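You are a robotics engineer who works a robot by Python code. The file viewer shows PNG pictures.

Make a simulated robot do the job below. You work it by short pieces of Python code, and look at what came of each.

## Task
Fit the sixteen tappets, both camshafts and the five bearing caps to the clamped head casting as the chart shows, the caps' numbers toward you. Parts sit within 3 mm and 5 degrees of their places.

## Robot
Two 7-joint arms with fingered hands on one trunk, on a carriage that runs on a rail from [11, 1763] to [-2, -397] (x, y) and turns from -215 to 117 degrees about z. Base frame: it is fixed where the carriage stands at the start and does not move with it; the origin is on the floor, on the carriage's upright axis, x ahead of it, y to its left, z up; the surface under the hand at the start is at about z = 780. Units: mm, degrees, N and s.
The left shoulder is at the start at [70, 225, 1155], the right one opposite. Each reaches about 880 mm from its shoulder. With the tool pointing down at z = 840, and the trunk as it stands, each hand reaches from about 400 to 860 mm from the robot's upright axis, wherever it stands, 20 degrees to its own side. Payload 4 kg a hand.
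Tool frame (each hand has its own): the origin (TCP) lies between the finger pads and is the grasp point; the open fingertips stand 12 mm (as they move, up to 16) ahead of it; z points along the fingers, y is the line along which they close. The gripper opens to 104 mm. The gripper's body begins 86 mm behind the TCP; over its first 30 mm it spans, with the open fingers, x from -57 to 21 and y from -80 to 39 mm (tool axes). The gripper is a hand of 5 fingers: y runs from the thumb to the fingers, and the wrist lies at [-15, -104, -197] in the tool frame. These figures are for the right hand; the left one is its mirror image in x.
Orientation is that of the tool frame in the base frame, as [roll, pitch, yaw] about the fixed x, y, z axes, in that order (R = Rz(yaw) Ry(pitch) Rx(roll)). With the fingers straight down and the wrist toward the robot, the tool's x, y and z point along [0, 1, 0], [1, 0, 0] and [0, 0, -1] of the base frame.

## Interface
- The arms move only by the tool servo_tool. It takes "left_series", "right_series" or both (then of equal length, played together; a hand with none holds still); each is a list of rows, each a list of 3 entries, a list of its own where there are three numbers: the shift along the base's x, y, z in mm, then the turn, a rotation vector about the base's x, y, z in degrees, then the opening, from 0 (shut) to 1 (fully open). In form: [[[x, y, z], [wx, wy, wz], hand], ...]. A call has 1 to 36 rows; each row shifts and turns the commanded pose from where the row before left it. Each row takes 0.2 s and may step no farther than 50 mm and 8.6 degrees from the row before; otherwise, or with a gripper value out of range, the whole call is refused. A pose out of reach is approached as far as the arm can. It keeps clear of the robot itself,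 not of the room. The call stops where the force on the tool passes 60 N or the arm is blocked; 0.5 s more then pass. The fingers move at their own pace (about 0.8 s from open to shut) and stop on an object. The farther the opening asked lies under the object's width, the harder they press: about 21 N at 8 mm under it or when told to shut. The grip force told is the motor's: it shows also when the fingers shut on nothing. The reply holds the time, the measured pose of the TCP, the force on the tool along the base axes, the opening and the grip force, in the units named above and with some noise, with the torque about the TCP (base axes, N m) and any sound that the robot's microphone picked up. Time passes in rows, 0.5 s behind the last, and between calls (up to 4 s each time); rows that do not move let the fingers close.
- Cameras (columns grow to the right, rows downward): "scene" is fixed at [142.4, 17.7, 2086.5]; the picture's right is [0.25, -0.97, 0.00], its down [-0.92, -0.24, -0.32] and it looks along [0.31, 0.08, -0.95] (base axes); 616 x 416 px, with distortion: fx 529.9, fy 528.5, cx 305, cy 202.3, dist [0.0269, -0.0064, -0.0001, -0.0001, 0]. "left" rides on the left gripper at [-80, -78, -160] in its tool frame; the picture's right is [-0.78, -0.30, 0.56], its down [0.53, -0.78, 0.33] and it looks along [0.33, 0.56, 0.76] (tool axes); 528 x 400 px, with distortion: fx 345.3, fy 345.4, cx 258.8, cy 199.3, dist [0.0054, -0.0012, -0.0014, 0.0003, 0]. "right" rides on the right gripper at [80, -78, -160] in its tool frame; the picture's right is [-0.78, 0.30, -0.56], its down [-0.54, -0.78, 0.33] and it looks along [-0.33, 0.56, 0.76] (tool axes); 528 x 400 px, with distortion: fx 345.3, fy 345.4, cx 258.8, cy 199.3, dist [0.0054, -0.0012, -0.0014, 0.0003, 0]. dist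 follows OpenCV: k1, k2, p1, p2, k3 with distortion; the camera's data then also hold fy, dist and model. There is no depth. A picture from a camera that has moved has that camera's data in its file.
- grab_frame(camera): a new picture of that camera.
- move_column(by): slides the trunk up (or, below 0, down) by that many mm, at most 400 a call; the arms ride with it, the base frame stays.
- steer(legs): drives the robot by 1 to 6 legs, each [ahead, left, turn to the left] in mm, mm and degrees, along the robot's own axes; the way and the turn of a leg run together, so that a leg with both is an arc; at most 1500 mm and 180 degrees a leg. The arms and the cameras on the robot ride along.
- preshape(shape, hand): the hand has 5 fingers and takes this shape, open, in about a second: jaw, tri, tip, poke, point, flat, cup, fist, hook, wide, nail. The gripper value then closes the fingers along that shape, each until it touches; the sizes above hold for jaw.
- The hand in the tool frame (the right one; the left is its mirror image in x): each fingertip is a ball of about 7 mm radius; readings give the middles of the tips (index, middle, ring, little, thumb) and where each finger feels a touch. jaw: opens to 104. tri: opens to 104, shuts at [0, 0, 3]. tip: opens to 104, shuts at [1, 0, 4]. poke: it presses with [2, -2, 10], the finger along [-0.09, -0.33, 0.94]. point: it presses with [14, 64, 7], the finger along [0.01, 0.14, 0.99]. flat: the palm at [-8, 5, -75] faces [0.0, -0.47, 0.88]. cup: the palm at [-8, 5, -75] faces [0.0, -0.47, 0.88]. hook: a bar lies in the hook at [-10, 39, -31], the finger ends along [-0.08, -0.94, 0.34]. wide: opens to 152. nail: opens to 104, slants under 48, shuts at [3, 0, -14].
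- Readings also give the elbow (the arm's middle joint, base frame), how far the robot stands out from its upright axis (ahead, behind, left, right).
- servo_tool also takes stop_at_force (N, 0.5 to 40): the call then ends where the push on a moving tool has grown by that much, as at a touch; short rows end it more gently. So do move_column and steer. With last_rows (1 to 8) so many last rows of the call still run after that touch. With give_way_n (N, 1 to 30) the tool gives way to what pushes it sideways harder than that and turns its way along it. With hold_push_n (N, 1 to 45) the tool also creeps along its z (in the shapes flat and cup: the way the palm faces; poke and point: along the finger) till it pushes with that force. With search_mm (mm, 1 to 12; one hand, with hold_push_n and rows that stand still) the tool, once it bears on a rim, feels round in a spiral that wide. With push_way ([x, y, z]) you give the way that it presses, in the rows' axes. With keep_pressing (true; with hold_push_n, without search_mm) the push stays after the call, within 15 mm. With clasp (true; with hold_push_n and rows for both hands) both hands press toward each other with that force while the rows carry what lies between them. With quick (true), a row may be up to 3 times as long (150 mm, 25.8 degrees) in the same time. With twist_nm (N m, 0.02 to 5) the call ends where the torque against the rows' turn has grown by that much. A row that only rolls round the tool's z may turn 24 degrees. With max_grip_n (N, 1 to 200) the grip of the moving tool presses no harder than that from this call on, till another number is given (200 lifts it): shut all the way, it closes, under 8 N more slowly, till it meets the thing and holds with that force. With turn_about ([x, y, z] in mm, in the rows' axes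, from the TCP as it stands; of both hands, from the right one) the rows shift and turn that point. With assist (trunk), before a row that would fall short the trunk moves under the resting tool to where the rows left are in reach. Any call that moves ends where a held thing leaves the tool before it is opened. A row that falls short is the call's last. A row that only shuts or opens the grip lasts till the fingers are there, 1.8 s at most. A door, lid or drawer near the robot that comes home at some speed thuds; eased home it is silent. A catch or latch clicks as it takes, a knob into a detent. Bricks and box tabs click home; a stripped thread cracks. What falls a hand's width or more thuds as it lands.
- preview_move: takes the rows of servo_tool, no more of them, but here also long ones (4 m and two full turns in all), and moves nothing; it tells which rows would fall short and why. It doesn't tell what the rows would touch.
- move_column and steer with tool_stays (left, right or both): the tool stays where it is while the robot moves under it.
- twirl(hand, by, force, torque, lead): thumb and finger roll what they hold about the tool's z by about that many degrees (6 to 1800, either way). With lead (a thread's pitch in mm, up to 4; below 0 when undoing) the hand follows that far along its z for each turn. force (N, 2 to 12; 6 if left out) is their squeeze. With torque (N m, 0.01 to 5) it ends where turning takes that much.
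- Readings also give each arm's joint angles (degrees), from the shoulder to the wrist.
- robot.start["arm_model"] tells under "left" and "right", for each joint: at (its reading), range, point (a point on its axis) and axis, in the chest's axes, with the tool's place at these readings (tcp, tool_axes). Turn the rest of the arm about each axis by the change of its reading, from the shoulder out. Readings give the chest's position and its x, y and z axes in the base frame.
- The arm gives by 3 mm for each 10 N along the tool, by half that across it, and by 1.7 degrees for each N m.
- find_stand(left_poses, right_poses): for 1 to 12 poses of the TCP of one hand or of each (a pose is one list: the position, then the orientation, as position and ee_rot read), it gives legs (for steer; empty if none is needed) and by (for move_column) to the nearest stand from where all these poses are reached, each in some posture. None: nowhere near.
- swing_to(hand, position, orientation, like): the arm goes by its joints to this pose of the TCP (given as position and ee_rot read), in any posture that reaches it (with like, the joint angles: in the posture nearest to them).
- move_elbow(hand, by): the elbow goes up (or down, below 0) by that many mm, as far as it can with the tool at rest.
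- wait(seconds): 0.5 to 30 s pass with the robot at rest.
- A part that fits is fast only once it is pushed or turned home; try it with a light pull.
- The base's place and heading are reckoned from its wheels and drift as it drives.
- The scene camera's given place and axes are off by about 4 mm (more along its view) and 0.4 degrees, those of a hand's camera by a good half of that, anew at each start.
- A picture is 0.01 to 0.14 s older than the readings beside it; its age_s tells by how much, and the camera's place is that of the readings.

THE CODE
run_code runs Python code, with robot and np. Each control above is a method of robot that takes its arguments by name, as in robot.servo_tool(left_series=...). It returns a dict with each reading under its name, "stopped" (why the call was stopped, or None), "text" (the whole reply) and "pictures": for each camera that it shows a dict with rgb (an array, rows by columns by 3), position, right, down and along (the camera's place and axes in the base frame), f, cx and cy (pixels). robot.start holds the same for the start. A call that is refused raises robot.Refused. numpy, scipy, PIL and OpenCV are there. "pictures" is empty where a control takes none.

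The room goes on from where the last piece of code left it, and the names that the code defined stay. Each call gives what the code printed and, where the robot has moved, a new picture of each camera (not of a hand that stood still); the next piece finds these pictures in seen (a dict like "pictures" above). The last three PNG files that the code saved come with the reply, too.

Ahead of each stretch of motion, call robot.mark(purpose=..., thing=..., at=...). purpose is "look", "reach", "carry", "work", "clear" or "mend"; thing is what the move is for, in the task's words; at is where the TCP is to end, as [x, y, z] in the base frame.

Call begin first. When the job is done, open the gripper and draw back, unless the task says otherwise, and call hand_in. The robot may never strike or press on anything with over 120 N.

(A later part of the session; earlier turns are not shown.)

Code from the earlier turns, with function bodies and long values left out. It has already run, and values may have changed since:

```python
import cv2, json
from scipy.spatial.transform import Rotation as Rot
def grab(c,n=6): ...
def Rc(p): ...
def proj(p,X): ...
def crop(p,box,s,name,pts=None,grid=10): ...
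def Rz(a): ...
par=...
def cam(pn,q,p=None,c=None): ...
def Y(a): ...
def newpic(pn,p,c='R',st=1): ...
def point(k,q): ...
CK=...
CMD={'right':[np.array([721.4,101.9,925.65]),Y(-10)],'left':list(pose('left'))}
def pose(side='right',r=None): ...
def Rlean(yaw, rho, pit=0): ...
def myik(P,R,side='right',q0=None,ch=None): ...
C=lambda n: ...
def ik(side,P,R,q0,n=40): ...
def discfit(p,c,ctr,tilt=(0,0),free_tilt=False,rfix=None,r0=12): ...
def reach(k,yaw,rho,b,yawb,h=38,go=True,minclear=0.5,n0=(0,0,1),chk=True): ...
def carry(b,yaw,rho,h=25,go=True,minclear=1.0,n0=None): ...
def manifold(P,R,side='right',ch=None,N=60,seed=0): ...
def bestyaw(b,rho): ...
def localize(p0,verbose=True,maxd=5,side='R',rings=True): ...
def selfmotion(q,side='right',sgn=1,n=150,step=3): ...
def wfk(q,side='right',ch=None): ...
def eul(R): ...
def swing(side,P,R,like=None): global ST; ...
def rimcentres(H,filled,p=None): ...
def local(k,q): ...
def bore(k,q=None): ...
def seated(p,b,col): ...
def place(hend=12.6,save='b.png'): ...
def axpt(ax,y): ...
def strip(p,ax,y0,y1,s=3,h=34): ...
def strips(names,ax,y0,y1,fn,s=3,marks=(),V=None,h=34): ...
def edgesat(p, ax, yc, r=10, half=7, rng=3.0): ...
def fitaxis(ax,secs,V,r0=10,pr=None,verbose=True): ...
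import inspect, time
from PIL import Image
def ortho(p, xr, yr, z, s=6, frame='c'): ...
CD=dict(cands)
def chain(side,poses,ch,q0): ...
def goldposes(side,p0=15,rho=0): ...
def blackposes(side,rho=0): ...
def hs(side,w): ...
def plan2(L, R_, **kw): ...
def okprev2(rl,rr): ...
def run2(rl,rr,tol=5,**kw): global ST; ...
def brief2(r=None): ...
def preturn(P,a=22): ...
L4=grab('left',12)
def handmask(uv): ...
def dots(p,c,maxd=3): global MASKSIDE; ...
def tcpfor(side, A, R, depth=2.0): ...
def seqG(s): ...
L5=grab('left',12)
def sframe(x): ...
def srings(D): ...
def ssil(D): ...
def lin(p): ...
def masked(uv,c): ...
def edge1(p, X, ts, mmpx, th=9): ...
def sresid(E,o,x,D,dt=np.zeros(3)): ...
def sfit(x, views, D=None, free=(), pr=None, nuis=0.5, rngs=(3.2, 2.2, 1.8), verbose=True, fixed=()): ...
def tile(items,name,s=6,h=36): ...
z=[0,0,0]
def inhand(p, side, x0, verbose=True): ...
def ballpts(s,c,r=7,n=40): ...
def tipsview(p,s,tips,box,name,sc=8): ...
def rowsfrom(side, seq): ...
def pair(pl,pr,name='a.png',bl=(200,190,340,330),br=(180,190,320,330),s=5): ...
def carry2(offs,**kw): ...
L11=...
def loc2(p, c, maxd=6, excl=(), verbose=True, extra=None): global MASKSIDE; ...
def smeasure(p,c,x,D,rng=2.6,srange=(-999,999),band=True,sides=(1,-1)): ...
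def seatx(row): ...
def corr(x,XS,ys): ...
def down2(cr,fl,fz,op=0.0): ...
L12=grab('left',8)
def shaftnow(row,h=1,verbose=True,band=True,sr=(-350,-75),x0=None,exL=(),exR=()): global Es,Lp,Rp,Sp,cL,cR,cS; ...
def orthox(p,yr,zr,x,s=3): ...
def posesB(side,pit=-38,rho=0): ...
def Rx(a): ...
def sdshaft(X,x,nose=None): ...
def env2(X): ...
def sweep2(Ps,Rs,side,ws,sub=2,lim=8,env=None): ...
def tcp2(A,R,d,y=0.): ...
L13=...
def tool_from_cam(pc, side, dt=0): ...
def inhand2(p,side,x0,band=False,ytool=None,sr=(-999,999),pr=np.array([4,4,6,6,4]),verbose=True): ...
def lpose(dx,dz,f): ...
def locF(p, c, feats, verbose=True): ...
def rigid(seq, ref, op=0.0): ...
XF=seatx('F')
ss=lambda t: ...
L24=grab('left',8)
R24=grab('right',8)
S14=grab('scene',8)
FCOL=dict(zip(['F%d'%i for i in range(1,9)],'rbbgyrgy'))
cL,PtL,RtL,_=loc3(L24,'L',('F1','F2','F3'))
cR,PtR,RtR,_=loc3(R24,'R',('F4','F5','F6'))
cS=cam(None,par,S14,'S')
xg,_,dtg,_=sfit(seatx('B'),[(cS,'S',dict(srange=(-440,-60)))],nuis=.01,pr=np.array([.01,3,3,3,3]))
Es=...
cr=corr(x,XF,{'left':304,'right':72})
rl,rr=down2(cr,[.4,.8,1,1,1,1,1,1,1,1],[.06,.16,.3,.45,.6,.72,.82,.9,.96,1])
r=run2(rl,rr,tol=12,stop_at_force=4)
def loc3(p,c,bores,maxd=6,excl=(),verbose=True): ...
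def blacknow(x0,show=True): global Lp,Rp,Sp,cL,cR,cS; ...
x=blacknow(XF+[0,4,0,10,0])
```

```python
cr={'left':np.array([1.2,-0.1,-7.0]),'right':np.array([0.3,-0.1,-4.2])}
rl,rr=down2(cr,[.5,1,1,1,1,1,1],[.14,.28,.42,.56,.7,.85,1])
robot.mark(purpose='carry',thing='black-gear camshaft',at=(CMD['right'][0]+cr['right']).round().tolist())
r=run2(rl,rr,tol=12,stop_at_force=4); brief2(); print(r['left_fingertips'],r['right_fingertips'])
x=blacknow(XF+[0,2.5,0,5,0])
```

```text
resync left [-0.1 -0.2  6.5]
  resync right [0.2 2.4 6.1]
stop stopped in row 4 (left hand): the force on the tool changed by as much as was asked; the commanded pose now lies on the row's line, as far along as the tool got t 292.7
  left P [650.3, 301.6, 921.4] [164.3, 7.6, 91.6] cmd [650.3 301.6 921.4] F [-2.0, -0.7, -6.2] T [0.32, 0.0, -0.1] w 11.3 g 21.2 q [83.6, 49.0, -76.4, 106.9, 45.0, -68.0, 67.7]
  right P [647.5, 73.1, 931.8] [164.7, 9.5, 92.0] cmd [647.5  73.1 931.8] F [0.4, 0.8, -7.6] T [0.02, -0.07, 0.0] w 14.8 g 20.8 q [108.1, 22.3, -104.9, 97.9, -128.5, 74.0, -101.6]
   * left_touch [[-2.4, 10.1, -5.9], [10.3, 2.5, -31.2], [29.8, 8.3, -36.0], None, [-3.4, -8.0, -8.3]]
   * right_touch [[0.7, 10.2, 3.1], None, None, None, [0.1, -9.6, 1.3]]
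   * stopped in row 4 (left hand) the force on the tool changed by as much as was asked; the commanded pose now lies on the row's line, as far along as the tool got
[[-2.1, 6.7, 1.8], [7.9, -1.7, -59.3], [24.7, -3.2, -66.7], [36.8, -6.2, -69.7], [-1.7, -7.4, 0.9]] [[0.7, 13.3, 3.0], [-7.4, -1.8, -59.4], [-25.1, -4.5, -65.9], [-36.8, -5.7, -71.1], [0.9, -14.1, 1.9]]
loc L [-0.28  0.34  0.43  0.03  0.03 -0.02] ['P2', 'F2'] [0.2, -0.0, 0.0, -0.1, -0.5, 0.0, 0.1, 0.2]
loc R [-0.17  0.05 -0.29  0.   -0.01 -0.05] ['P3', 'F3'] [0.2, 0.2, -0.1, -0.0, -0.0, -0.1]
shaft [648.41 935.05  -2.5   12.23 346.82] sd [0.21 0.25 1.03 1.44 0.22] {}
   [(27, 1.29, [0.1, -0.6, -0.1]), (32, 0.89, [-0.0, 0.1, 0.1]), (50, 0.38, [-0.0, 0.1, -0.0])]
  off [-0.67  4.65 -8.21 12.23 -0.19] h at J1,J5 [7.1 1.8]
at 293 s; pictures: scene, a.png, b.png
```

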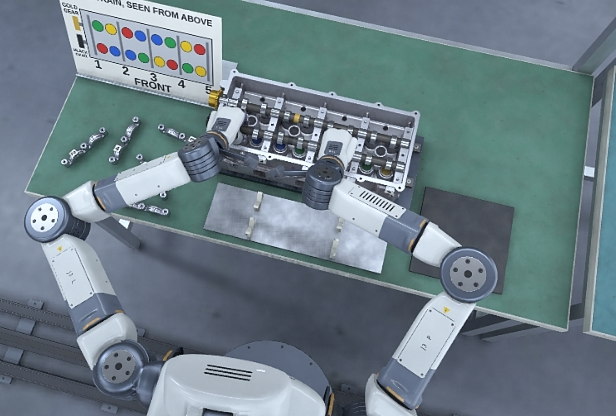

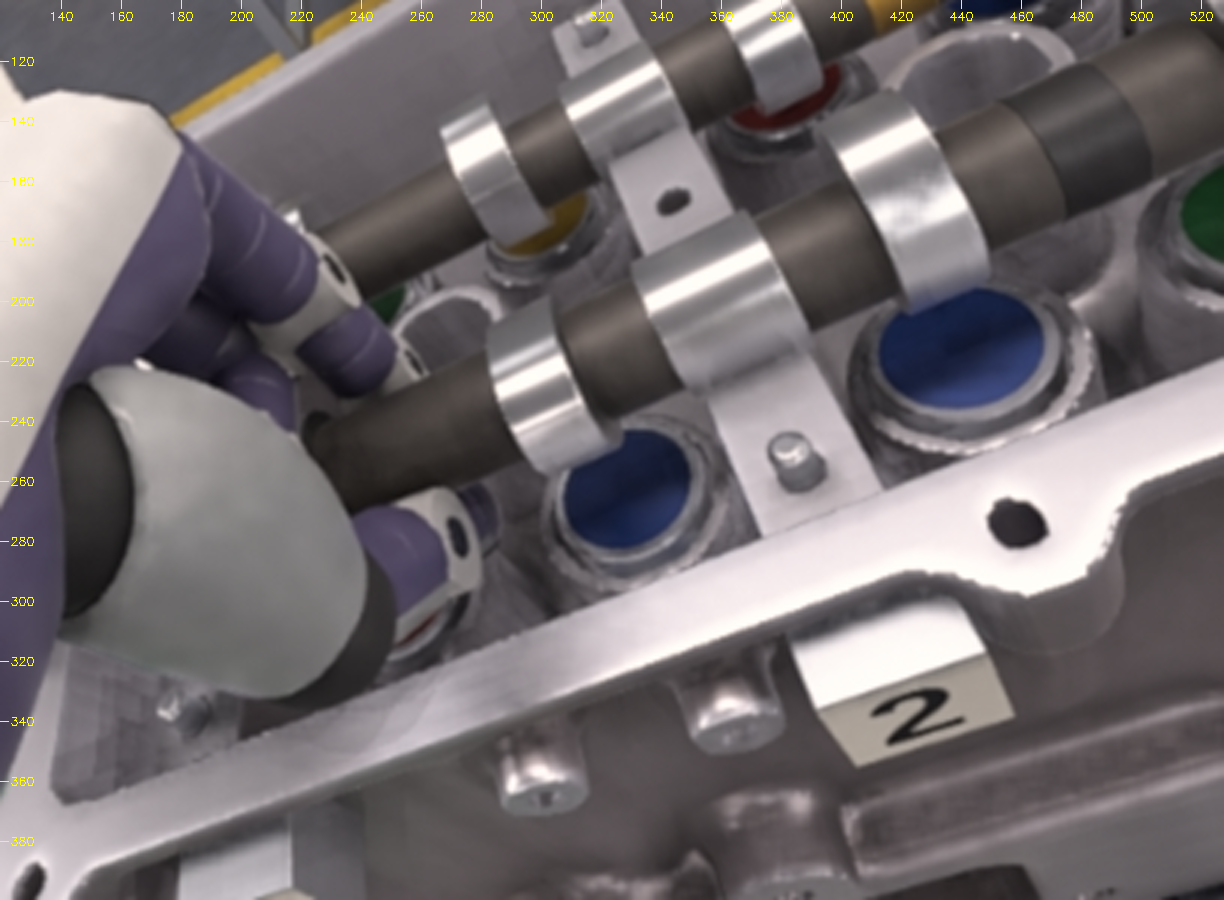

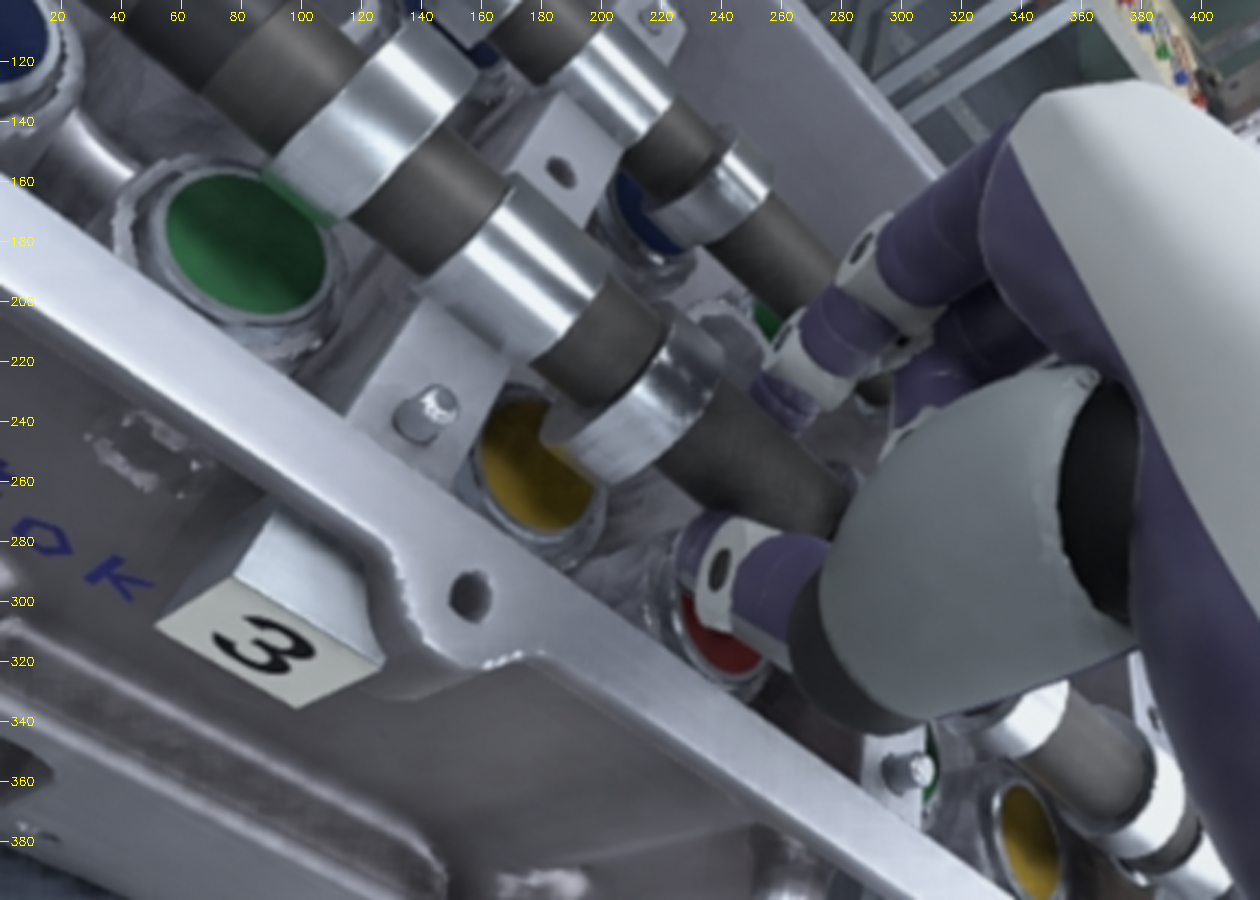

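```python
rl=[[[0,0,0.4],z,0.05],[[0,0,0.6],z,0.085],[[0,0,0.7],z,0.085],[[0,0,0.7],z,0.12],[[0,0,0.6],z,0.12],[[0,0,.5],z,0.15],[z,z,0.15],[z,z,0.15],[z,z,0.15]]
rr=[[[0,0,-d],z,0.0] for d in(.4,.6,.7,.7,.6,.5,0,0,0)]
robot.mark(purpose='carry',thing='black-gear camshaft',at=(CMD['right'][0]+[0,0,-3.5]).round().tolist())
r=run2(rl,rr,tol=12); brief2(); print(r['left_fingertips'],r['right_fingertips'])
x=blacknow(XF+[0,2.5,0,7,0])
```

```text
stop None t 295.6
  left P [650.4, 301.9, 922.4] [164.5, 8.2, 91.8] cmd [650.3 301.6 924.9] F [-4.3, -0.8, -1.4] T [0.01, 0.1, -0.01] w 16.2 g 5.4 q [83.5, 48.9, -76.1, 106.6, 45.3, -68.1, 67.9]
  right P [647.6, 73.3, 930.9] [164.3, 9.4, 92.0] cmd [647.5  73.1 928.3] F [0.0, 2.4, -1.8] T [0.04, -0.13, 0.0] w 14.8 g 20.5 q [108.0, 22.4, -104.9, 98.1, -128.9, 73.9, -101.3]
   * left_mean force [-2.85, -0.68, -5.98]
   * left_touch [[-3.0, 11.6, -0.3], None, None, None, [-2.5, -8.2, -8.9]]
   * right_mean force [-0.39, 2.78, -1.37]
   * right_touch [[1.4, 11.3, 4.3], None, None, None, [-0.3, -10.1, 0.7]]
[[-2.3, 7.2, 0.1], [7.9, -3.5, -59.5], [24.7, -3.2, -66.7], [36.8, -6.2, -69.7], [-1.8, -11.6, 0.8]] [[0.7, 13.3, 3.0], [-7.4, -1.8, -59.4], [-25.1, -4.5, -65.9], [-36.8, -5.7, -71.1], [0.9, -14.1, 1.9]]
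loc L [ 0.52  1.68  0.25  0.04  0.05 -0.01] ['P2', 'F2'] [0.2, 0.1, 0.0, -0.2, -0.5, -0.0, 0.1, 0.3]
loc R [ 0.67  0.21 -1.1  -0.02  0.05 -0.01] ['P3', 'F3'] [0.0, 0.3, 0.1, -0.2, -0.2, 0.0]
shaft [647.95 935.08  -4.65  13.46 346.78] sd [0.22 0.27 1.05 1.47 0.22] {}
   [(26, 1.22, [0.1, -0.6, -0.1]), (32, 0.82, [-0.0, 0.1, 0.1]), (53, 0.39, [-0.1, 0.2, -0.0])]
  off [ -1.13   4.68 -10.36  13.46  -0.23] h at J1,J5 [7.3 1.6]
at 296 s; pictures: scene, left, a.png, b.png
```

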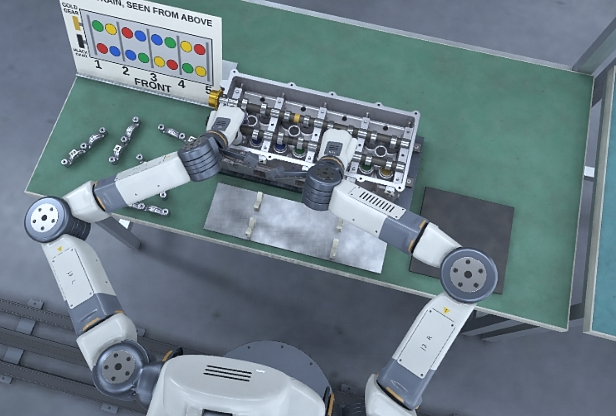

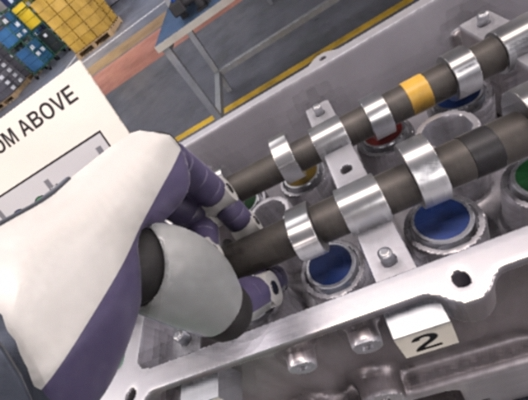

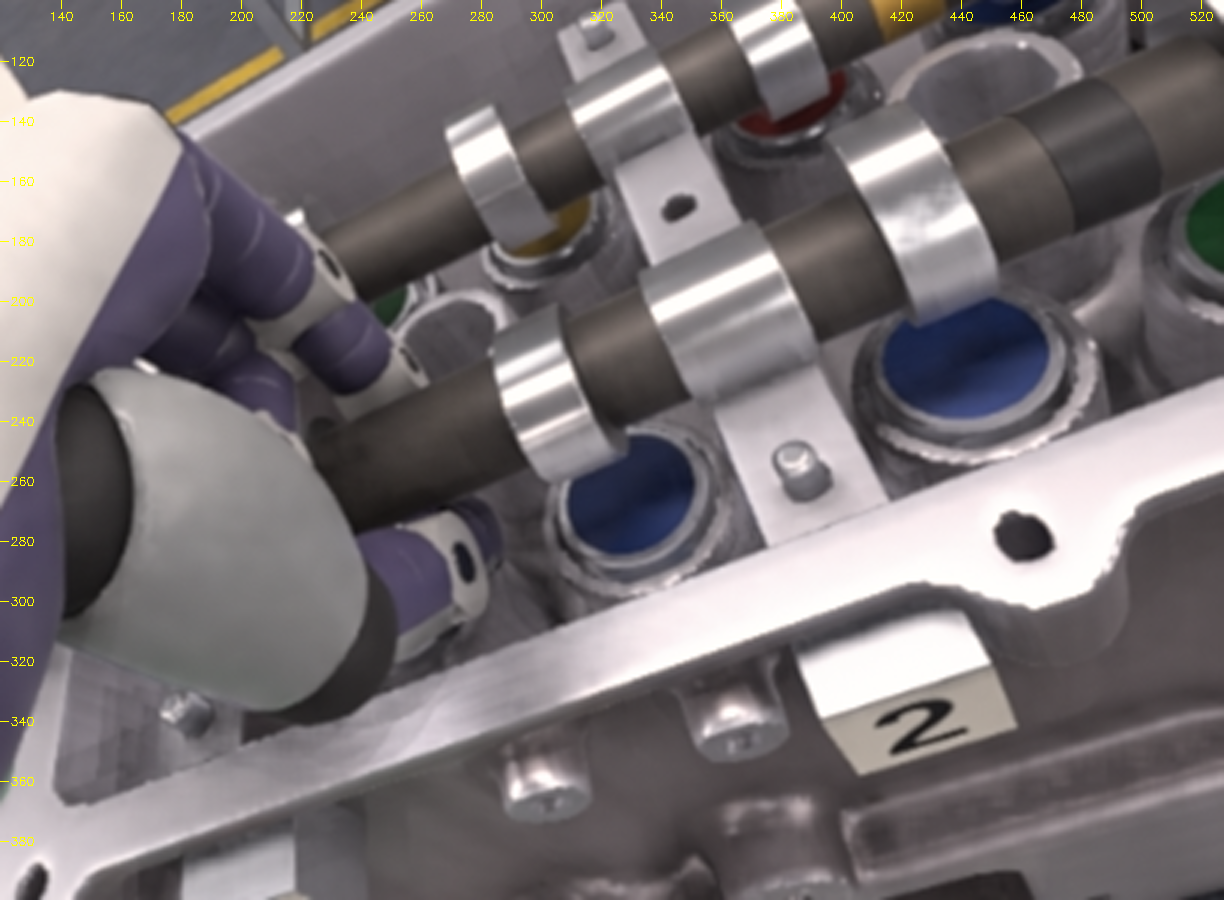

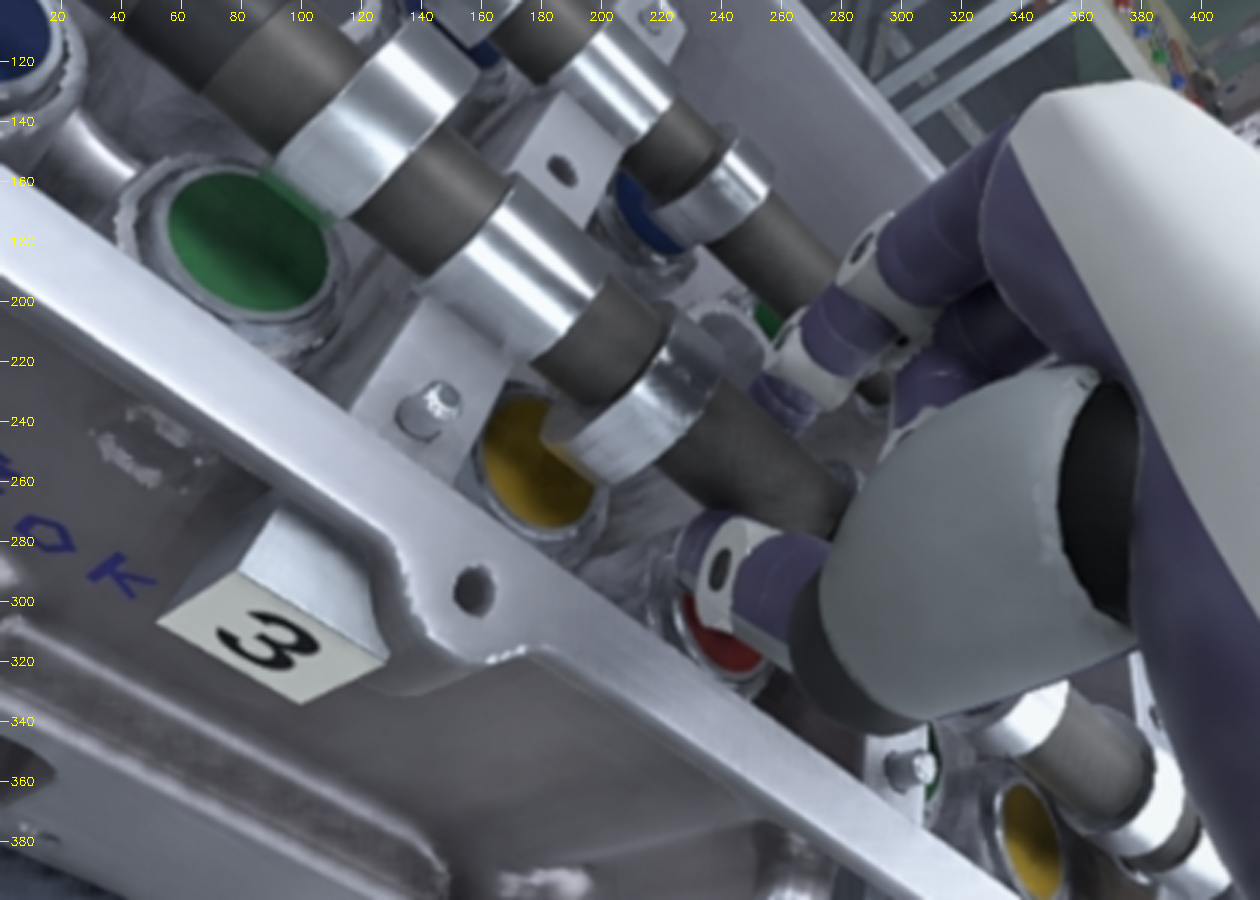

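```python
P0,R0_=pose('left'); piv=P0+R0_@[-2,10,1]
seq=[]
for dz,dx,a_,o in((1,.2,1,.15),(2.2,.4,2,.185),(3.4,.6,3,.185),(4.6,.8,4.2,.185),(5.8,1,5.4,.22),(7,1,6.6,.22),(8,1,7.5,.22),(8.5,1,8,.22),(8.5,1,8,.22),(8.5,1,8,.22),(8.5,1,8,.22)):
    Rr=Rot.from_euler('y',a_,degrees=True).as_matrix(); seq.append((piv+[dx,0,dz-1.0]+Rr@(P0-piv),Rr@R0_,o))
print(seq[-1][0].round(1),sweep2([s[0] for s in seq[-3:]],[s[1] for s in seq[-3:]],'left',24))
rl=rowsfrom('left',seq); rr=[[z,z,0.0]]*len(rl)
robot.mark(purpose='carry',thing='black-gear camshaft',at=seq[-1][0].round().tolist())
r=run2(rl,rr,tol=12); brief2(); print(r['left_fingertips'],r['right_fingertips'])
x=blacknow(XF+[0,2,0,5,0])
```

```text
[651.1 301.6 933.8] {'front': (5.5, 1), 'tube': (0.5, 0)}
stop None t 298.3
  left P [651.2, 302.6, 934.7] [172.3, 7.8, 93.0] cmd [651.1 301.6 933.8] F [-2.9, 1.0, 0.1] T [-0.03, -0.01, -0.02] w 21.1 g 0.1 q [86.8, 45.9, -74.9, 100.4, 55.8, -73.0, 61.7]
  right P [647.1, 73.0, 930.8] [164.3, 9.4, 92.0] cmd [647.5  73.1 928.3] F [-0.4, 3.4, -1.0] T [0.04, -0.14, 0.01] w 14.8 g 21.4 q [108.0, 22.4, -105.0, 98.1, -128.9, 73.9, -101.3]
   * left_mean force [-2.5, -0.01, -0.47]
   * left_touch [[-1.1, 7.3, 2.9], None, None, None, [-1.4, -13.2, 3.8]]
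   * right_mean force [0.46, 2.81, -1.04]
   * right_touch [[1.3, 11.6, 5.9], None, None, None, [-0.9, -8.6, 0.7]]
[[-0.9, 13.3, 2.8], [9.1, -3.8, -53.7], [24.5, -5.8, -58.7], [36.9, -6.4, -64.6], [-0.7, -17.7, 2.8]] [[0.8, 14.1, 4.2], [-7.4, -1.8, -59.4], [-25.1, -4.5, -65.9], [-36.8, -5.7, -71.1], [0.9, -14.1, 1.9]]
loc L [ 0.22  1.11 -0.52  0.03  0.03 -0.04] ['P2', 'B2', 'F2'] [0.2, -0.0, 0.0, 0.2, -0.0, 0.1, -0.4, -0.2, 0.0, -0.1]
loc R [ 0.54  0.22 -1.03 -0.02  0.04 -0.01] ['P3', 'F3'] [0.0, 0.1, 0.1, -0.2, -0.1, 0.1]
shaft [648.72 933.43   2.82  -4.24 346.45] sd [0.23 0.29 2.6  3.63 0.22] {}
   [(27, 1.82, [0.1, -0.5, -0.1]), (30, 1.11, [0.1, 0.1, 0.1]), (55, 0.41, [-0.1, 0.1, -0.0])]
  off [-0.36  3.03 -2.89 -4.24 -0.56] h at J1,J5 [2.2 4. ]
at 298 s; pictures: scene, left, a.png, b.png
```

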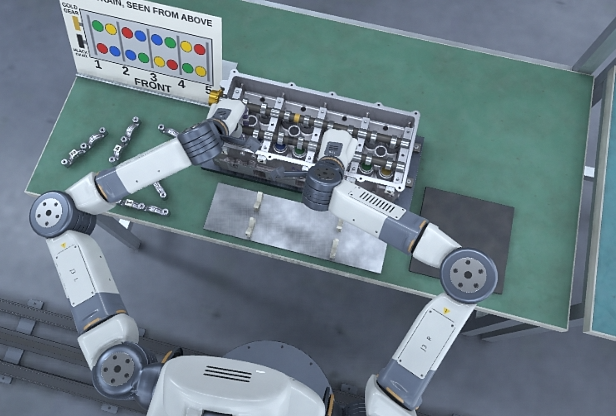

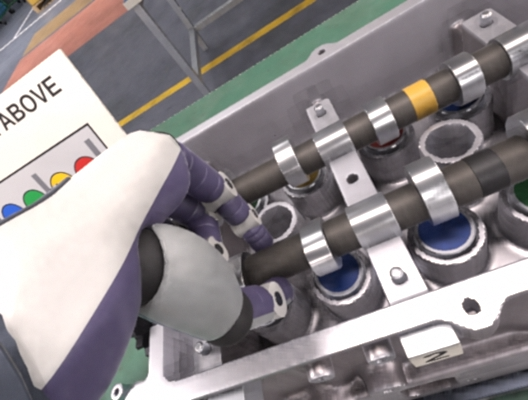

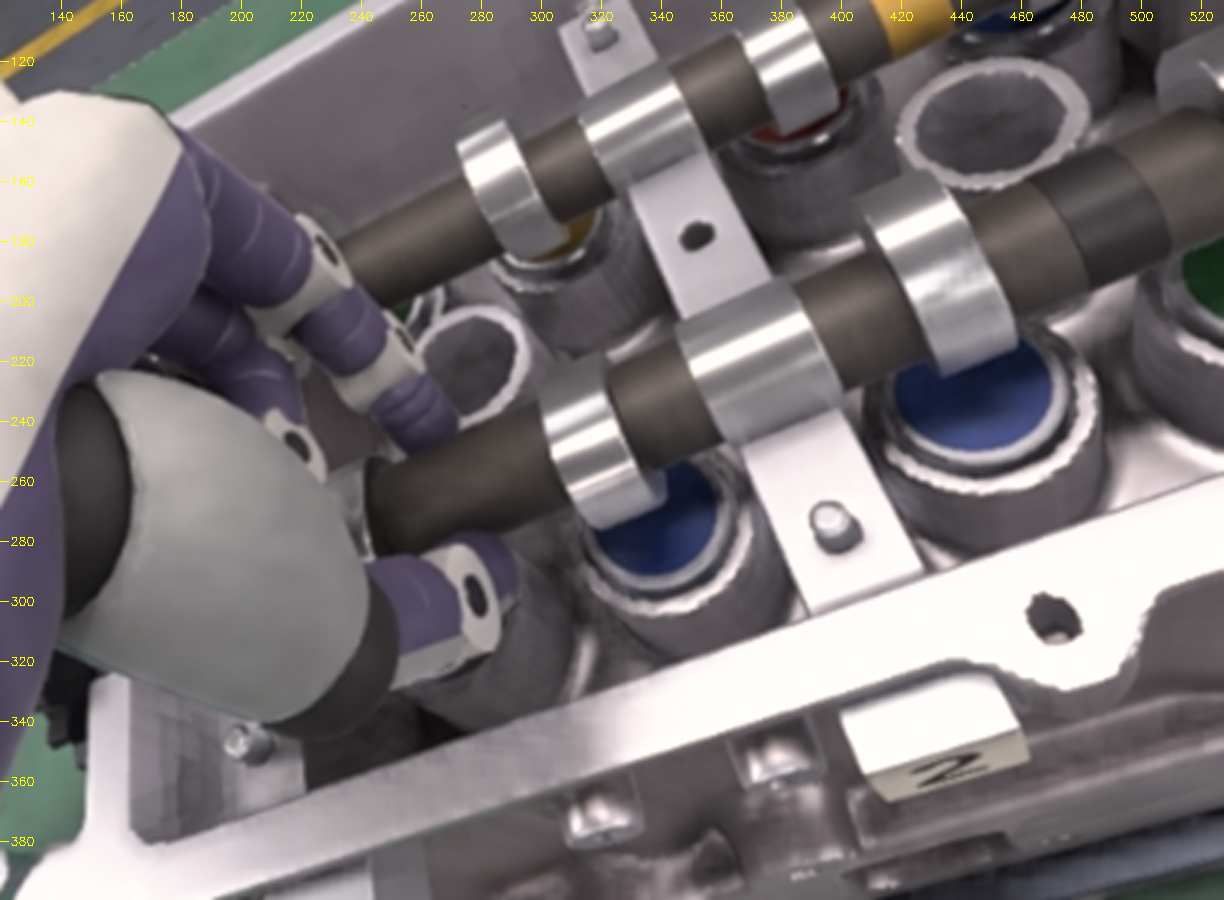

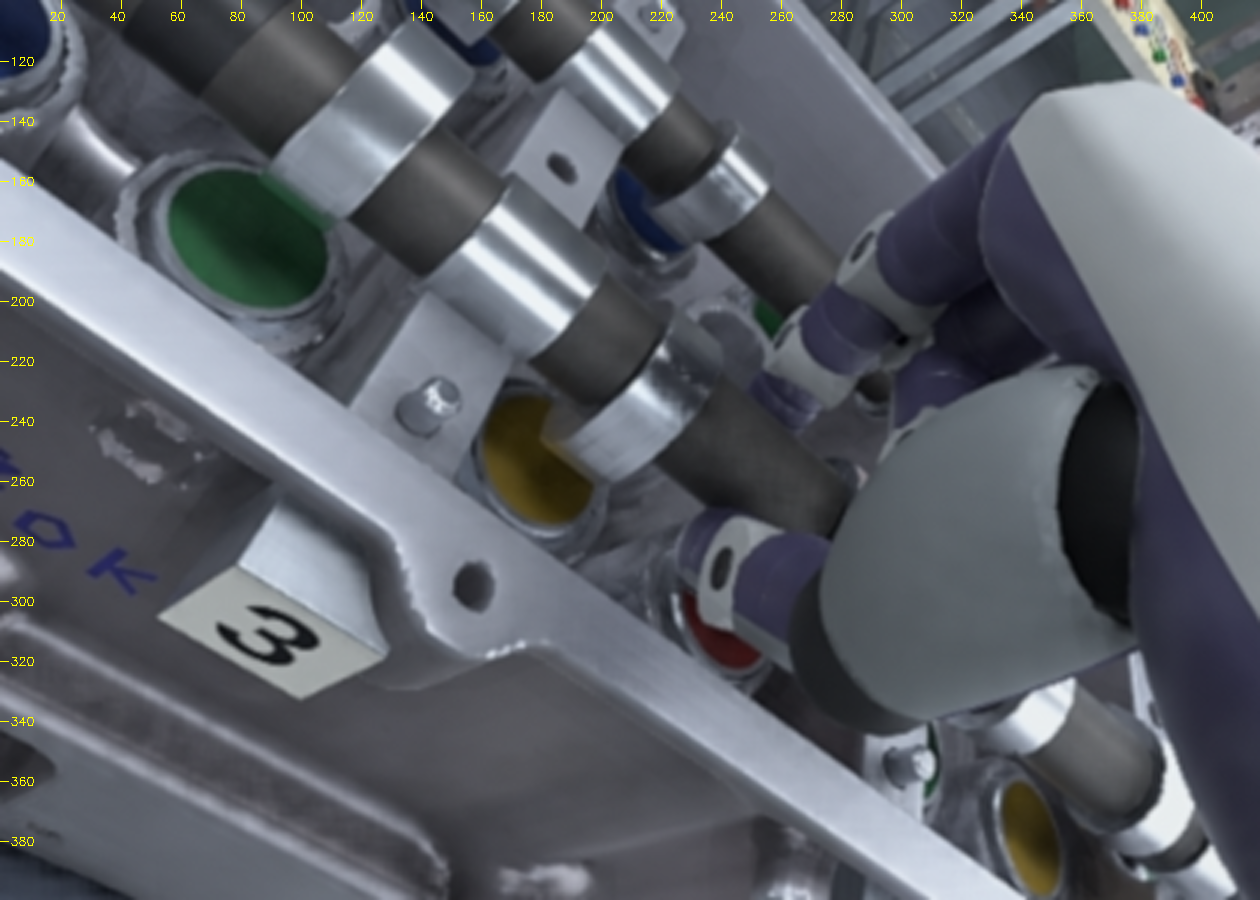

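```python
P0,R0_=pose('right'); piv=P0+R0_@[0,14,4]
seq=[]
for dz,a_,o in((.8,.5,.08),(1.6,1.5,.12),(2.4,2.8,.16),(3.2,4,.16),(4,5,.195),(4.6,6,.195),(5,6,.23),(5,6,.23),(5,6,.27),(5,6,.27),(5,6,.27)):
    Rr=Rot.from_euler('y',a_,degrees=True).as_matrix(); seq.append((piv+[0,0,dz]+Rr@(P0-piv),Rr@R0_,o))
print(seq[-1][0].round(1),sweep2([s[0] for s in seq[-3:]],[s[1] for s in seq[-3:]],'right',29))
rr=rowsfrom('right',seq); rl=[[[0,0,.5],z,0.28]]*4+[[z,z,0.28]]*(len(rr)-4)
robot.mark(purpose='clear',thing='black-gear camshaft',at=seq[-1][0].round().tolist())
r=run2(rl,rr,tol=12); brief2(); print(r['left_fingertips'],r['right_fingertips'])
x=blacknow(XF+[0,1,0,0,0])
```

```text
[647.6  73.1 934.8] {'plates': (4.4, 1), 'front': (1.0, 0), 'tube': (2.4, 0)}
stop None t 302.4
  left P [652.4, 301.9, 936.2] [172.3, 7.8, 93.0] cmd [651.1 301.6 935.8] F [0.8, -0.2, 0.6] T [-0.01, -0.01, 0.0] w 27.9 g 0.0 q [86.9, 45.8, -74.8, 100.2, 55.9, -73.2, 61.6]
  right P [649.0, 71.4, 935.4] [170.3, 9.1, 93.2] cmd [647.6  73.1 934.8] F [-0.5, -0.3, 0.1] T [-0.01, 0.01, 0.02] w 31.0 g 0.1 q [108.2, 21.5, -103.2, 93.3, -120.8, 73.5, -108.2]
   * left_mean force [0.16, -0.17, 0.07]
   * right_mean force [0.08, 0.14, -0.23]
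[[-0.2, 22.0, 4.1], [8.2, -2.9, -47.4], [24.0, -7.4, -54.9], [36.2, -8.5, -61.7], [-0.3, -22.0, 3.5]] [[0.0, 21.8, 4.0], [-9.3, -4.4, -46.9], [-25.1, -7.0, -55.1], [-36.2, -7.4, -61.8], [0.1, -22.0, 2.7]]
loc L [ 0.09  0.24 -0.26  0.02  0.02 -0.02] ['P2', 'B2', 'F2'] [0.2, 0.0, 0.0, 0.1, 0.0, 0.1, -0.4, -0.1, 0.0, -0.1]
loc R [ 0.64 -0.22 -0.12 -0.01 -0.02 -0.03] ['P3', 'F3'] [0.1, -0.0, -0.1, -0.0, 0.1, 0.1]
shaft [648.61 931.04   4.24   4.96 346.52] sd [0.22 0.27 0.97 1.37 0.22] {}
   [(28, 1.12, [0.1, -0.5, 0.0]), (34, 1.19, [-0.0, 0.1, -0.0]), (49, 0.4, [-0.1, 0.2, -0.0])]
  off [-0.47  0.65 -1.47  4.96 -0.49] h at J1,J5 [ 1.6 -0.5]
at 302 s; pictures: scene, right, left, a.png, b.png
```

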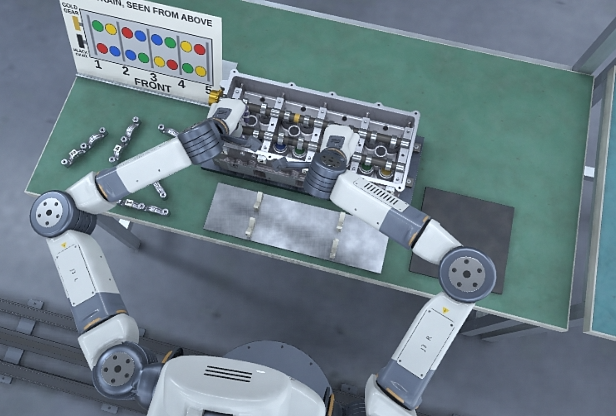

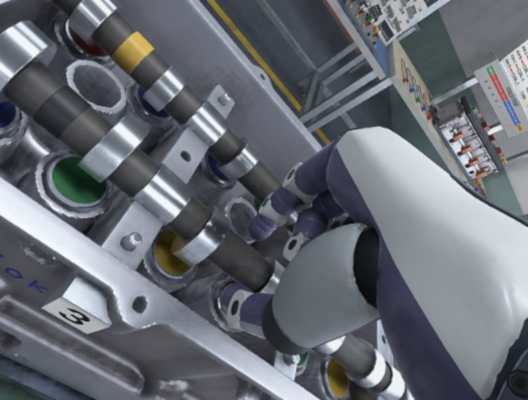

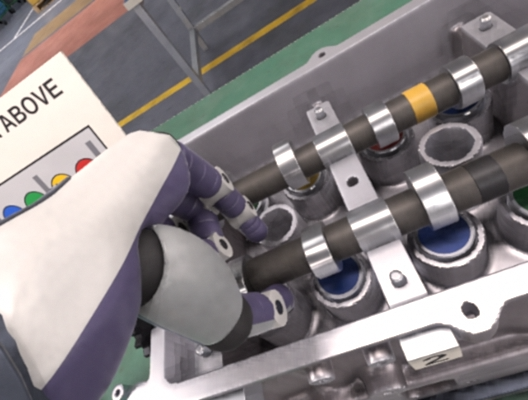

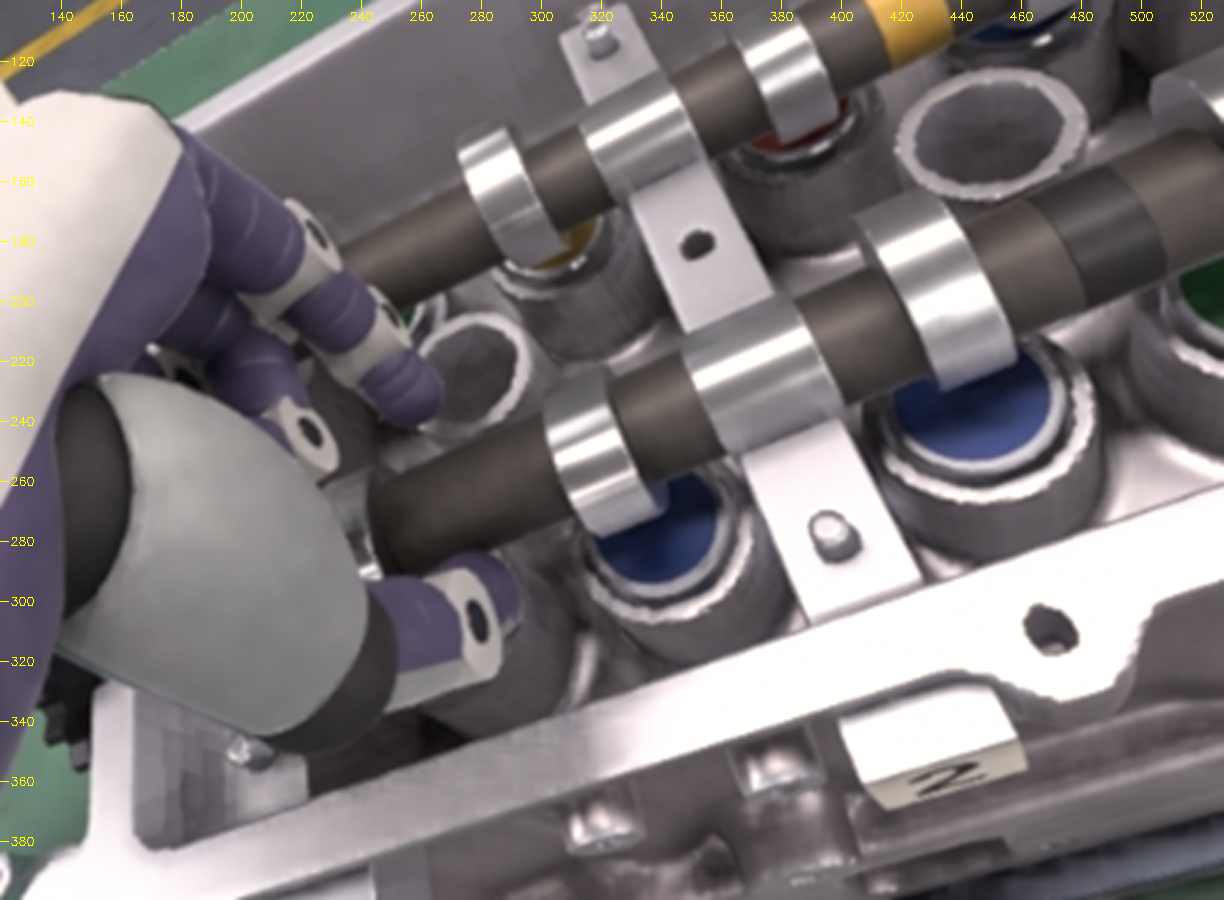

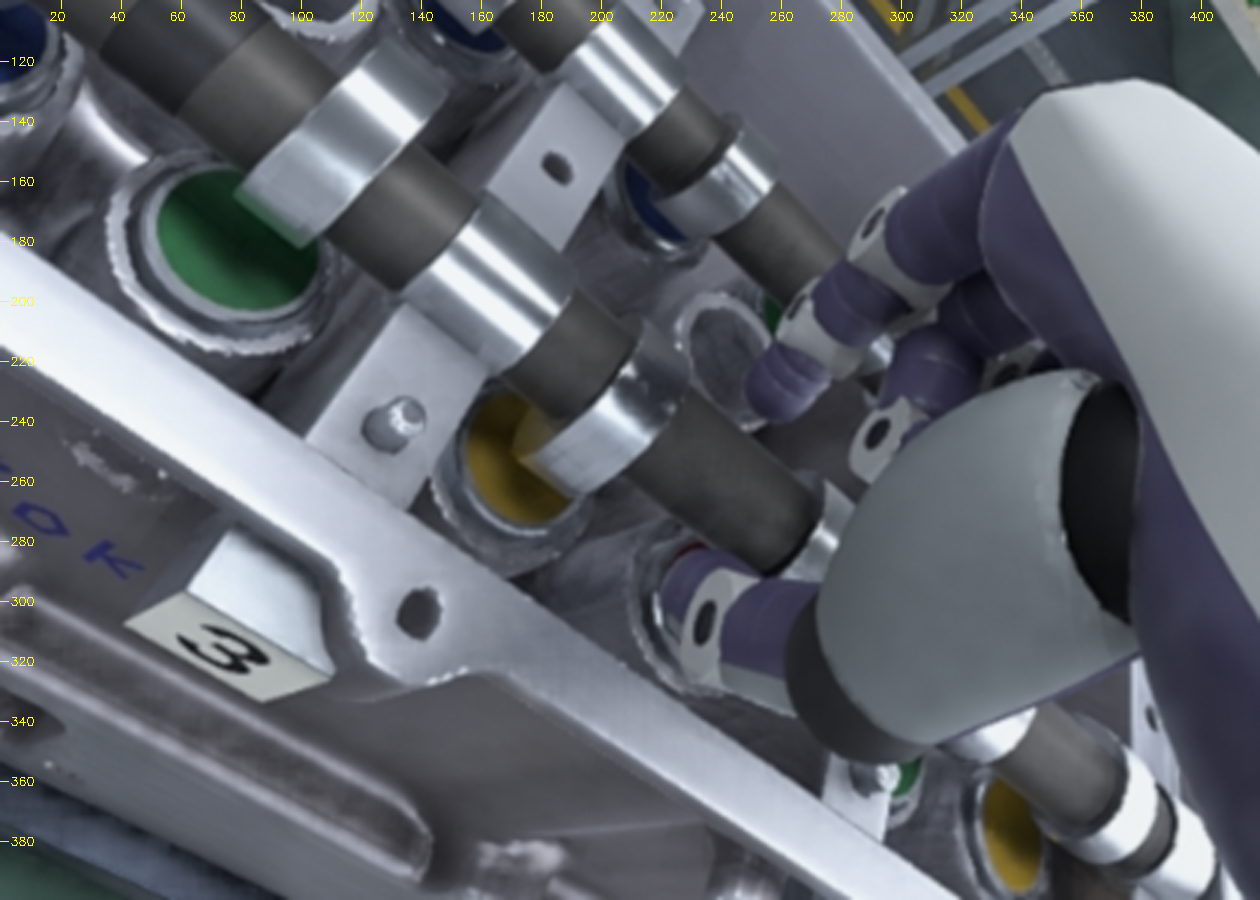

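```python
def capframe(n,q=None):
    q=q or par; return np.array([q[f'c{n}x'],q[f'c{n}y'],780.5]),Rz(q[f'c{n}t'])
def caportho(p,O,R,z,s=4,lx=80,ly=24):
    xs=np.arange(-lx,lx,1/s); ys=np.arange(ly,-ly,-1/s); Yg,Xg=np.meshgrid(ys,xs,indexing='ij')
    X=O+np.stack([Xg,Yg,np.full_like(Xg,z)],-1).reshape(-1,3)@R.T; U=proj(p,X); d=X-p['position']; U[(d@Rc(p)[2])<.62*np.linalg.norm(d,axis=1)]=-9
    U=np.clip(U,-9,2000).reshape(len(ys),len(xs),2).astype(np.float32); im=np.ascontiguousarray(cv2.remap(p['rgb'],U[...,0],U[...,1],cv2.INTER_CUBIC))
    for x in range(-lx+10,lx,10): u=int((x+lx)*s); cv2.line(im,(u,0),(u,6),(255,255,0),1); cv2.putText(im,str(x),(u-10,17),0,.35,(255,255,0),1)
    for y in range(-20,21,10): v=int((ly-y)*s); cv2.line(im,(0,v),(8,v),(255,255,0),1)
    return im
S15=grab('scene',10); newpic('S15',S15,'S')
rows_=[np.concatenate([caportho(p,*capframe(n),21.7) for p in(C('L3'),C('S15'))],1) for n in range(1,6)]
Image.fromarray(np.concatenate(rows_)).save('a.png')
for k,p in list(CD.items())+[('L13',L13),('L4',L4),('L5',L5),('L11',L11),('L12',L12)]:
    for n in range(1,6):
        X=point(f'c{n}m',par); d=X-np.array(p['position'])
        if d@Rc(p)[2]>.65*np.linalg.norm(d) and np.linalg.norm(d)<450:
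            uv=proj(p,X)[0]
            if 0<uv[0]<528 and 0<uv[1]<400: print(k,n,uv.round(),np.linalg.norm(d).round())
print([(n,capframe(n)[0].round(1),round(par[f'c{n}t'],1)) for n in range(1,6)],par['capz'],par['capl'])
```

```text
A2 3 [128. 198.] 379.0
L13 3 [250. 344.] 410.0
L5 3 [ 46. 185.] 407.0
L5 5 [ 70. 319.] 396.0
L11 3 [212. 363.] 429.0
L12 3 [196. 371.] 408.0
[(1, array([438.8, 524.9, 780.5]), np.float64(-89.6)), (2, array([558.8, 727.8, 780.5]), np.float64(-29.5)), (3, array([650. , 487.4, 780.5]), np.float64(79.9)), (4, array([603.2, 632.3, 780.5]), np.float64(-9.1)), (5, array([522.6, 528.7, 780.5]), np.float64(-132.1))] 802.6068479599693 62.99607993995353
at 302 s; pictures: a.png
```

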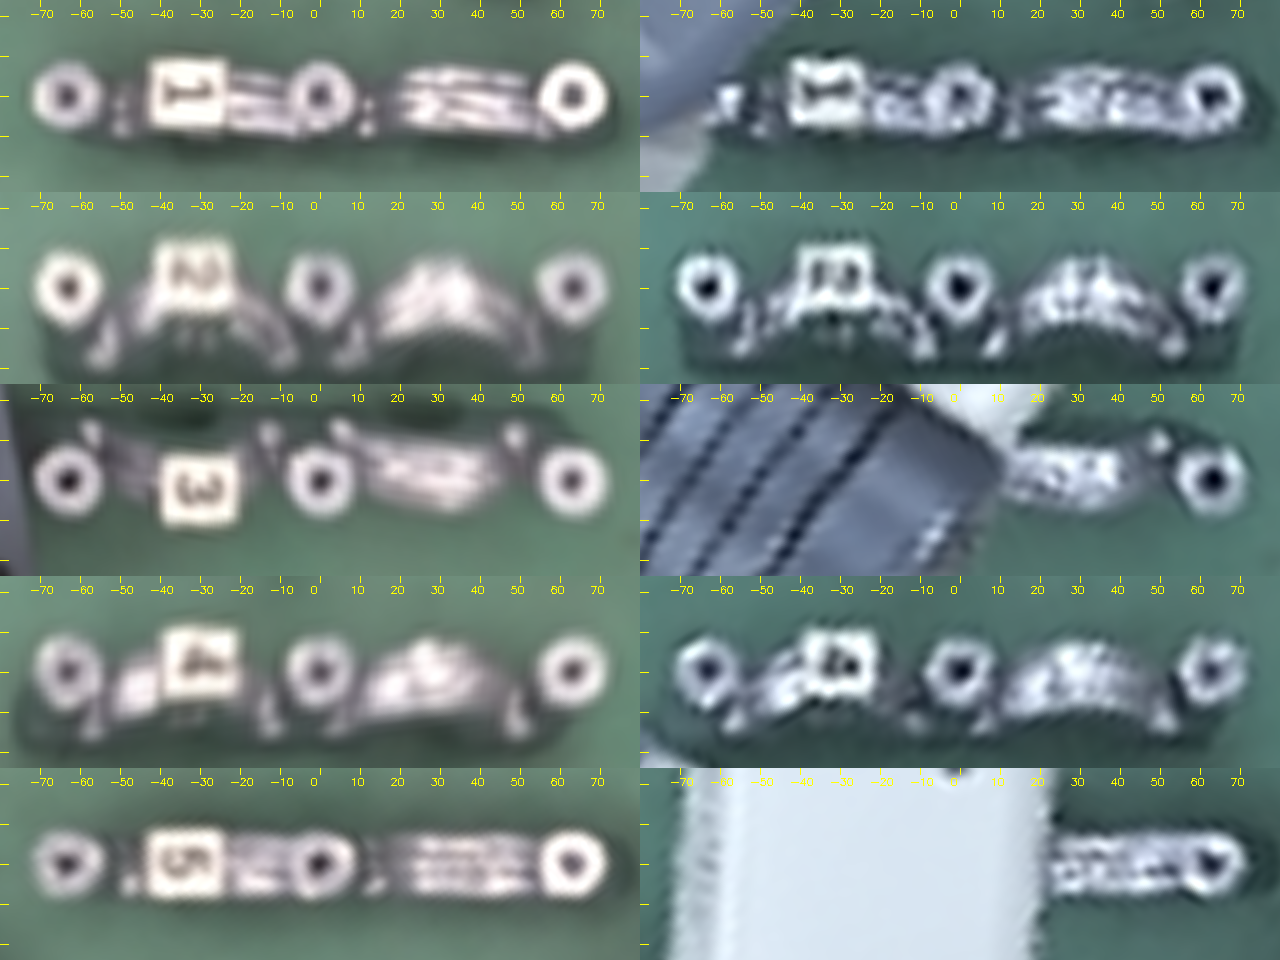

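```python
SEAT={n:point(f'P{n}',par) for n in range(1,6)}; print({n:v.round(1) for n,v in SEAT.items()})
CAPP={n:np.array([par[f'c{n}x'],par[f'c{n}y'],797.]) for n in range(1,6)}; CAPT={n:par[f'c{n}t'] for n in range(1,6)}
QL=np.array([80,45,-80,100,60,-75,65.]); QR=np.array([90,35,-90,90,-115,80,-110.])
def yawrange(side,P,ch,step=15,mmin=6):
    # follow the yaw both ways from a natural one; returns the reachable interval
    y0=ch[1]; q0,e,m=myik(P,Y(y0),side,QL if side=='left' else QR,ch); out={}
    for sg in(1,-1):
        q=q0
        for k in range(0,19):
            a_=y0+sg*k*step; q,e,m=ik(side,Rz(-ch[1])@(np.array(P)-ch[0]),Rz(-ch[1])@Y(a_),q,n=14)
            if e<1.5 and m>=mmin: out[a_]=m
            elif e>60 and k>2: break
    ks=sorted(out); runs=[]
    for a_ in ks:
        if runs and a_-runs[-1][1]<=step: runs[-1][1]=a_
        else: runs.append([a_,a_])
    return ','.join(f'{a_:.0f}..{b_:.0f}' for a_,b_ in runs) or '-'
print('need at pick (seat -90):',{n:round(CAPT[n]-90) for n in CAPT},' (seat +90):',{n:round(CAPT[n]+90) for n in CAPT})
t=time.time()
for y0,hd,zt in((120,0,1100),(120,-20,1100),(220,-20,1100),(320,-30,1100),(220,0,1100),(400,-30,1100)):
    ch=(np.array([0.7,y0,zt]),hd)
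    print((y0,hd,zt),'L picks',[yawrange('left',CAPP[n],ch) for n in range(1,6)],'seats',[yawrange('left',SEAT[n]+[0,0,16],ch) for n in(1,3,5)])
print(time.time()-t)
```

```text
{1: array([681.7, 346.7, 930.4]), 2: array([681.1, 239.7, 930.4]), 3: array([680.5, 131.8, 930.4]), 4: array([679.9,  24.8, 930.4]), 5: array([679.3, -79.2, 930.4])}
need at pick (seat -90): {1: -180, 2: -120, 3: -10, 4: -99, 5: -222}  (seat +90): {1: 0, 2: 60, 3: 170, 4: 81, 5: -42}
(120, 0, 1100) L picks ['-165..75', '-45..150', '-90..105', '-75..150', '-135..90'] seats ['-105..90', '-90..75', '-45..-30']
(120, -20, 1100) L picks ['-185..115', '-65..160', '-125..100', '-95..130', '-170..115'] seats ['-110..55', '-140..70', '-110..55']
(220, -20, 1100) L picks ['-275..-20', '-125..130', '-140..85', '-140..100', '-170..70'] seats ['-125..55', '-125..55', '-80..10']
(320, -30, 1100) L picks ['-270..-60', '-165..135', '-165..60', '-165..105', '-195..-15,45..60'] seats ['-135..45', '-135..60', '-60..-15']
(220, 0, 1100) L picks ['-210..60', '-105..120', '-105..90', '-105..105', '-195..60'] seats ['-105..75', '-90..30', '-']
(400, -30, 1100) L picks ['-210..-75', '-180..105', '-180..60', '-180..75', '-210..-30,30..30'] seats ['-135..60', '-105..45', '-']
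8.048296451568604
at 302 s; pictures: none, as the robot has not moved
```

```python
def Rcap(side,theta,sgn,rho=0,dl=0,pit=0):
    # hand pose for a cap lying along theta; sgn: hand yaw at the seat is 90*sgn; rho>0: top leans to the cap's label end
    return Rz(theta)@Rot.from_euler('y',-rho,degrees=True).as_matrix()@Rlean(90*sgn+dl,0,pit)
def reach(side,P,theta,sgn,ch,rho=0,dl=0,pit=0,wrap=0):
    tot=theta+90*sgn+dl+wrap; n=max(int(abs(tot-ch[1])/40)+1,1); q=QL if side=='left' else QR
    Pl=Rz(-ch[1])@(np.array(P)-ch[0]); Rf=Rcap(side,theta,sgn,rho,dl,pit)
    for k in range(n+1):
        R_=Rz((ch[1]-tot)*(1-k/n))@Rf
        q,e,m=ik(side,Pl,Rz(-ch[1])@R_,q,n=8 if k<n else 22)
    return (m if e<1.5 else -min(e,99)),q
t=time.time()
for rho in(0,20):
  print('rho',rho)
  for y0 in(120,200,280):
    for hd in(-45,-30,-15):
        ch=(np.array([0.7,y0,1080]),hd)
        pk=[reach('left',CAPP[n],CAPT[n],-1,ch,rho)[0] for n in range(1,6)]; st=[reach('left',SEAT[n]+[0,0,40],0,-1,ch,rho)[0] for n in range(1,6)]
        print(y0,hd,'picks',np.round(pk).astype(int),'seats',np.round(st).astype(int))
print(time.time()-t)
```

```text
rho 0
120 -45 picks [ 19 -60  18  -3 -99] seats [23 31 38 40 42]
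120 -30 picks [ 13 -65  38  14 -99] seats [24 31 36 38 40]
120 -15 picks [  5 -41  49   8 -91] seats [22 29 33 36 25]
200 -45 picks [ 16   0  22  19 -57] seats [29 36 40 41 42]
200 -30 picks [ 22   8  35  26 -31] seats [29 34 38 39 40]
200 -15 picks [  7   4  42  22 -28] seats [ 27  32  35  30 -26]
280 -45 picks [17 13 26 28 21] seats [35 39 41 42 42]
280 -30 picks [22 17 30 31  1] seats [ 33  37  39  40 -12]
280 -15 picks [10 14 39 31  4] seats [ 31  34  35 -13 -67]
rho 20
120 -45 picks [ 23 -78  18  17  29] seats [31 38 37 40 48]
120 -30 picks [ 31 -76  34  28  26] seats [44 47 46 51 53]
120 -15 picks [ 30 -29  41  25 -99] seats [43 48 51 52 37]
200 -45 picks [21  4 24 33 29] seats [36 38 39 46 52]
200 -30 picks [33 13 29 31 27] seats [48 46 49 53 49]
200 -15 picks [ 24  17  37  27 -99] seats [47 51 52 41 21]
280 -45 picks [22 30 20 26 30] seats [38 38 43 52 52]
280 -30 picks [33 24 26 30 24] seats [46 48 53 53 33]
280 -15 picks [ 16  28  36  33 -65] seats [ 50  52  45  26 -35]
5.61267876625061
at 302 s; pictures: none, as the robot has not moved
```

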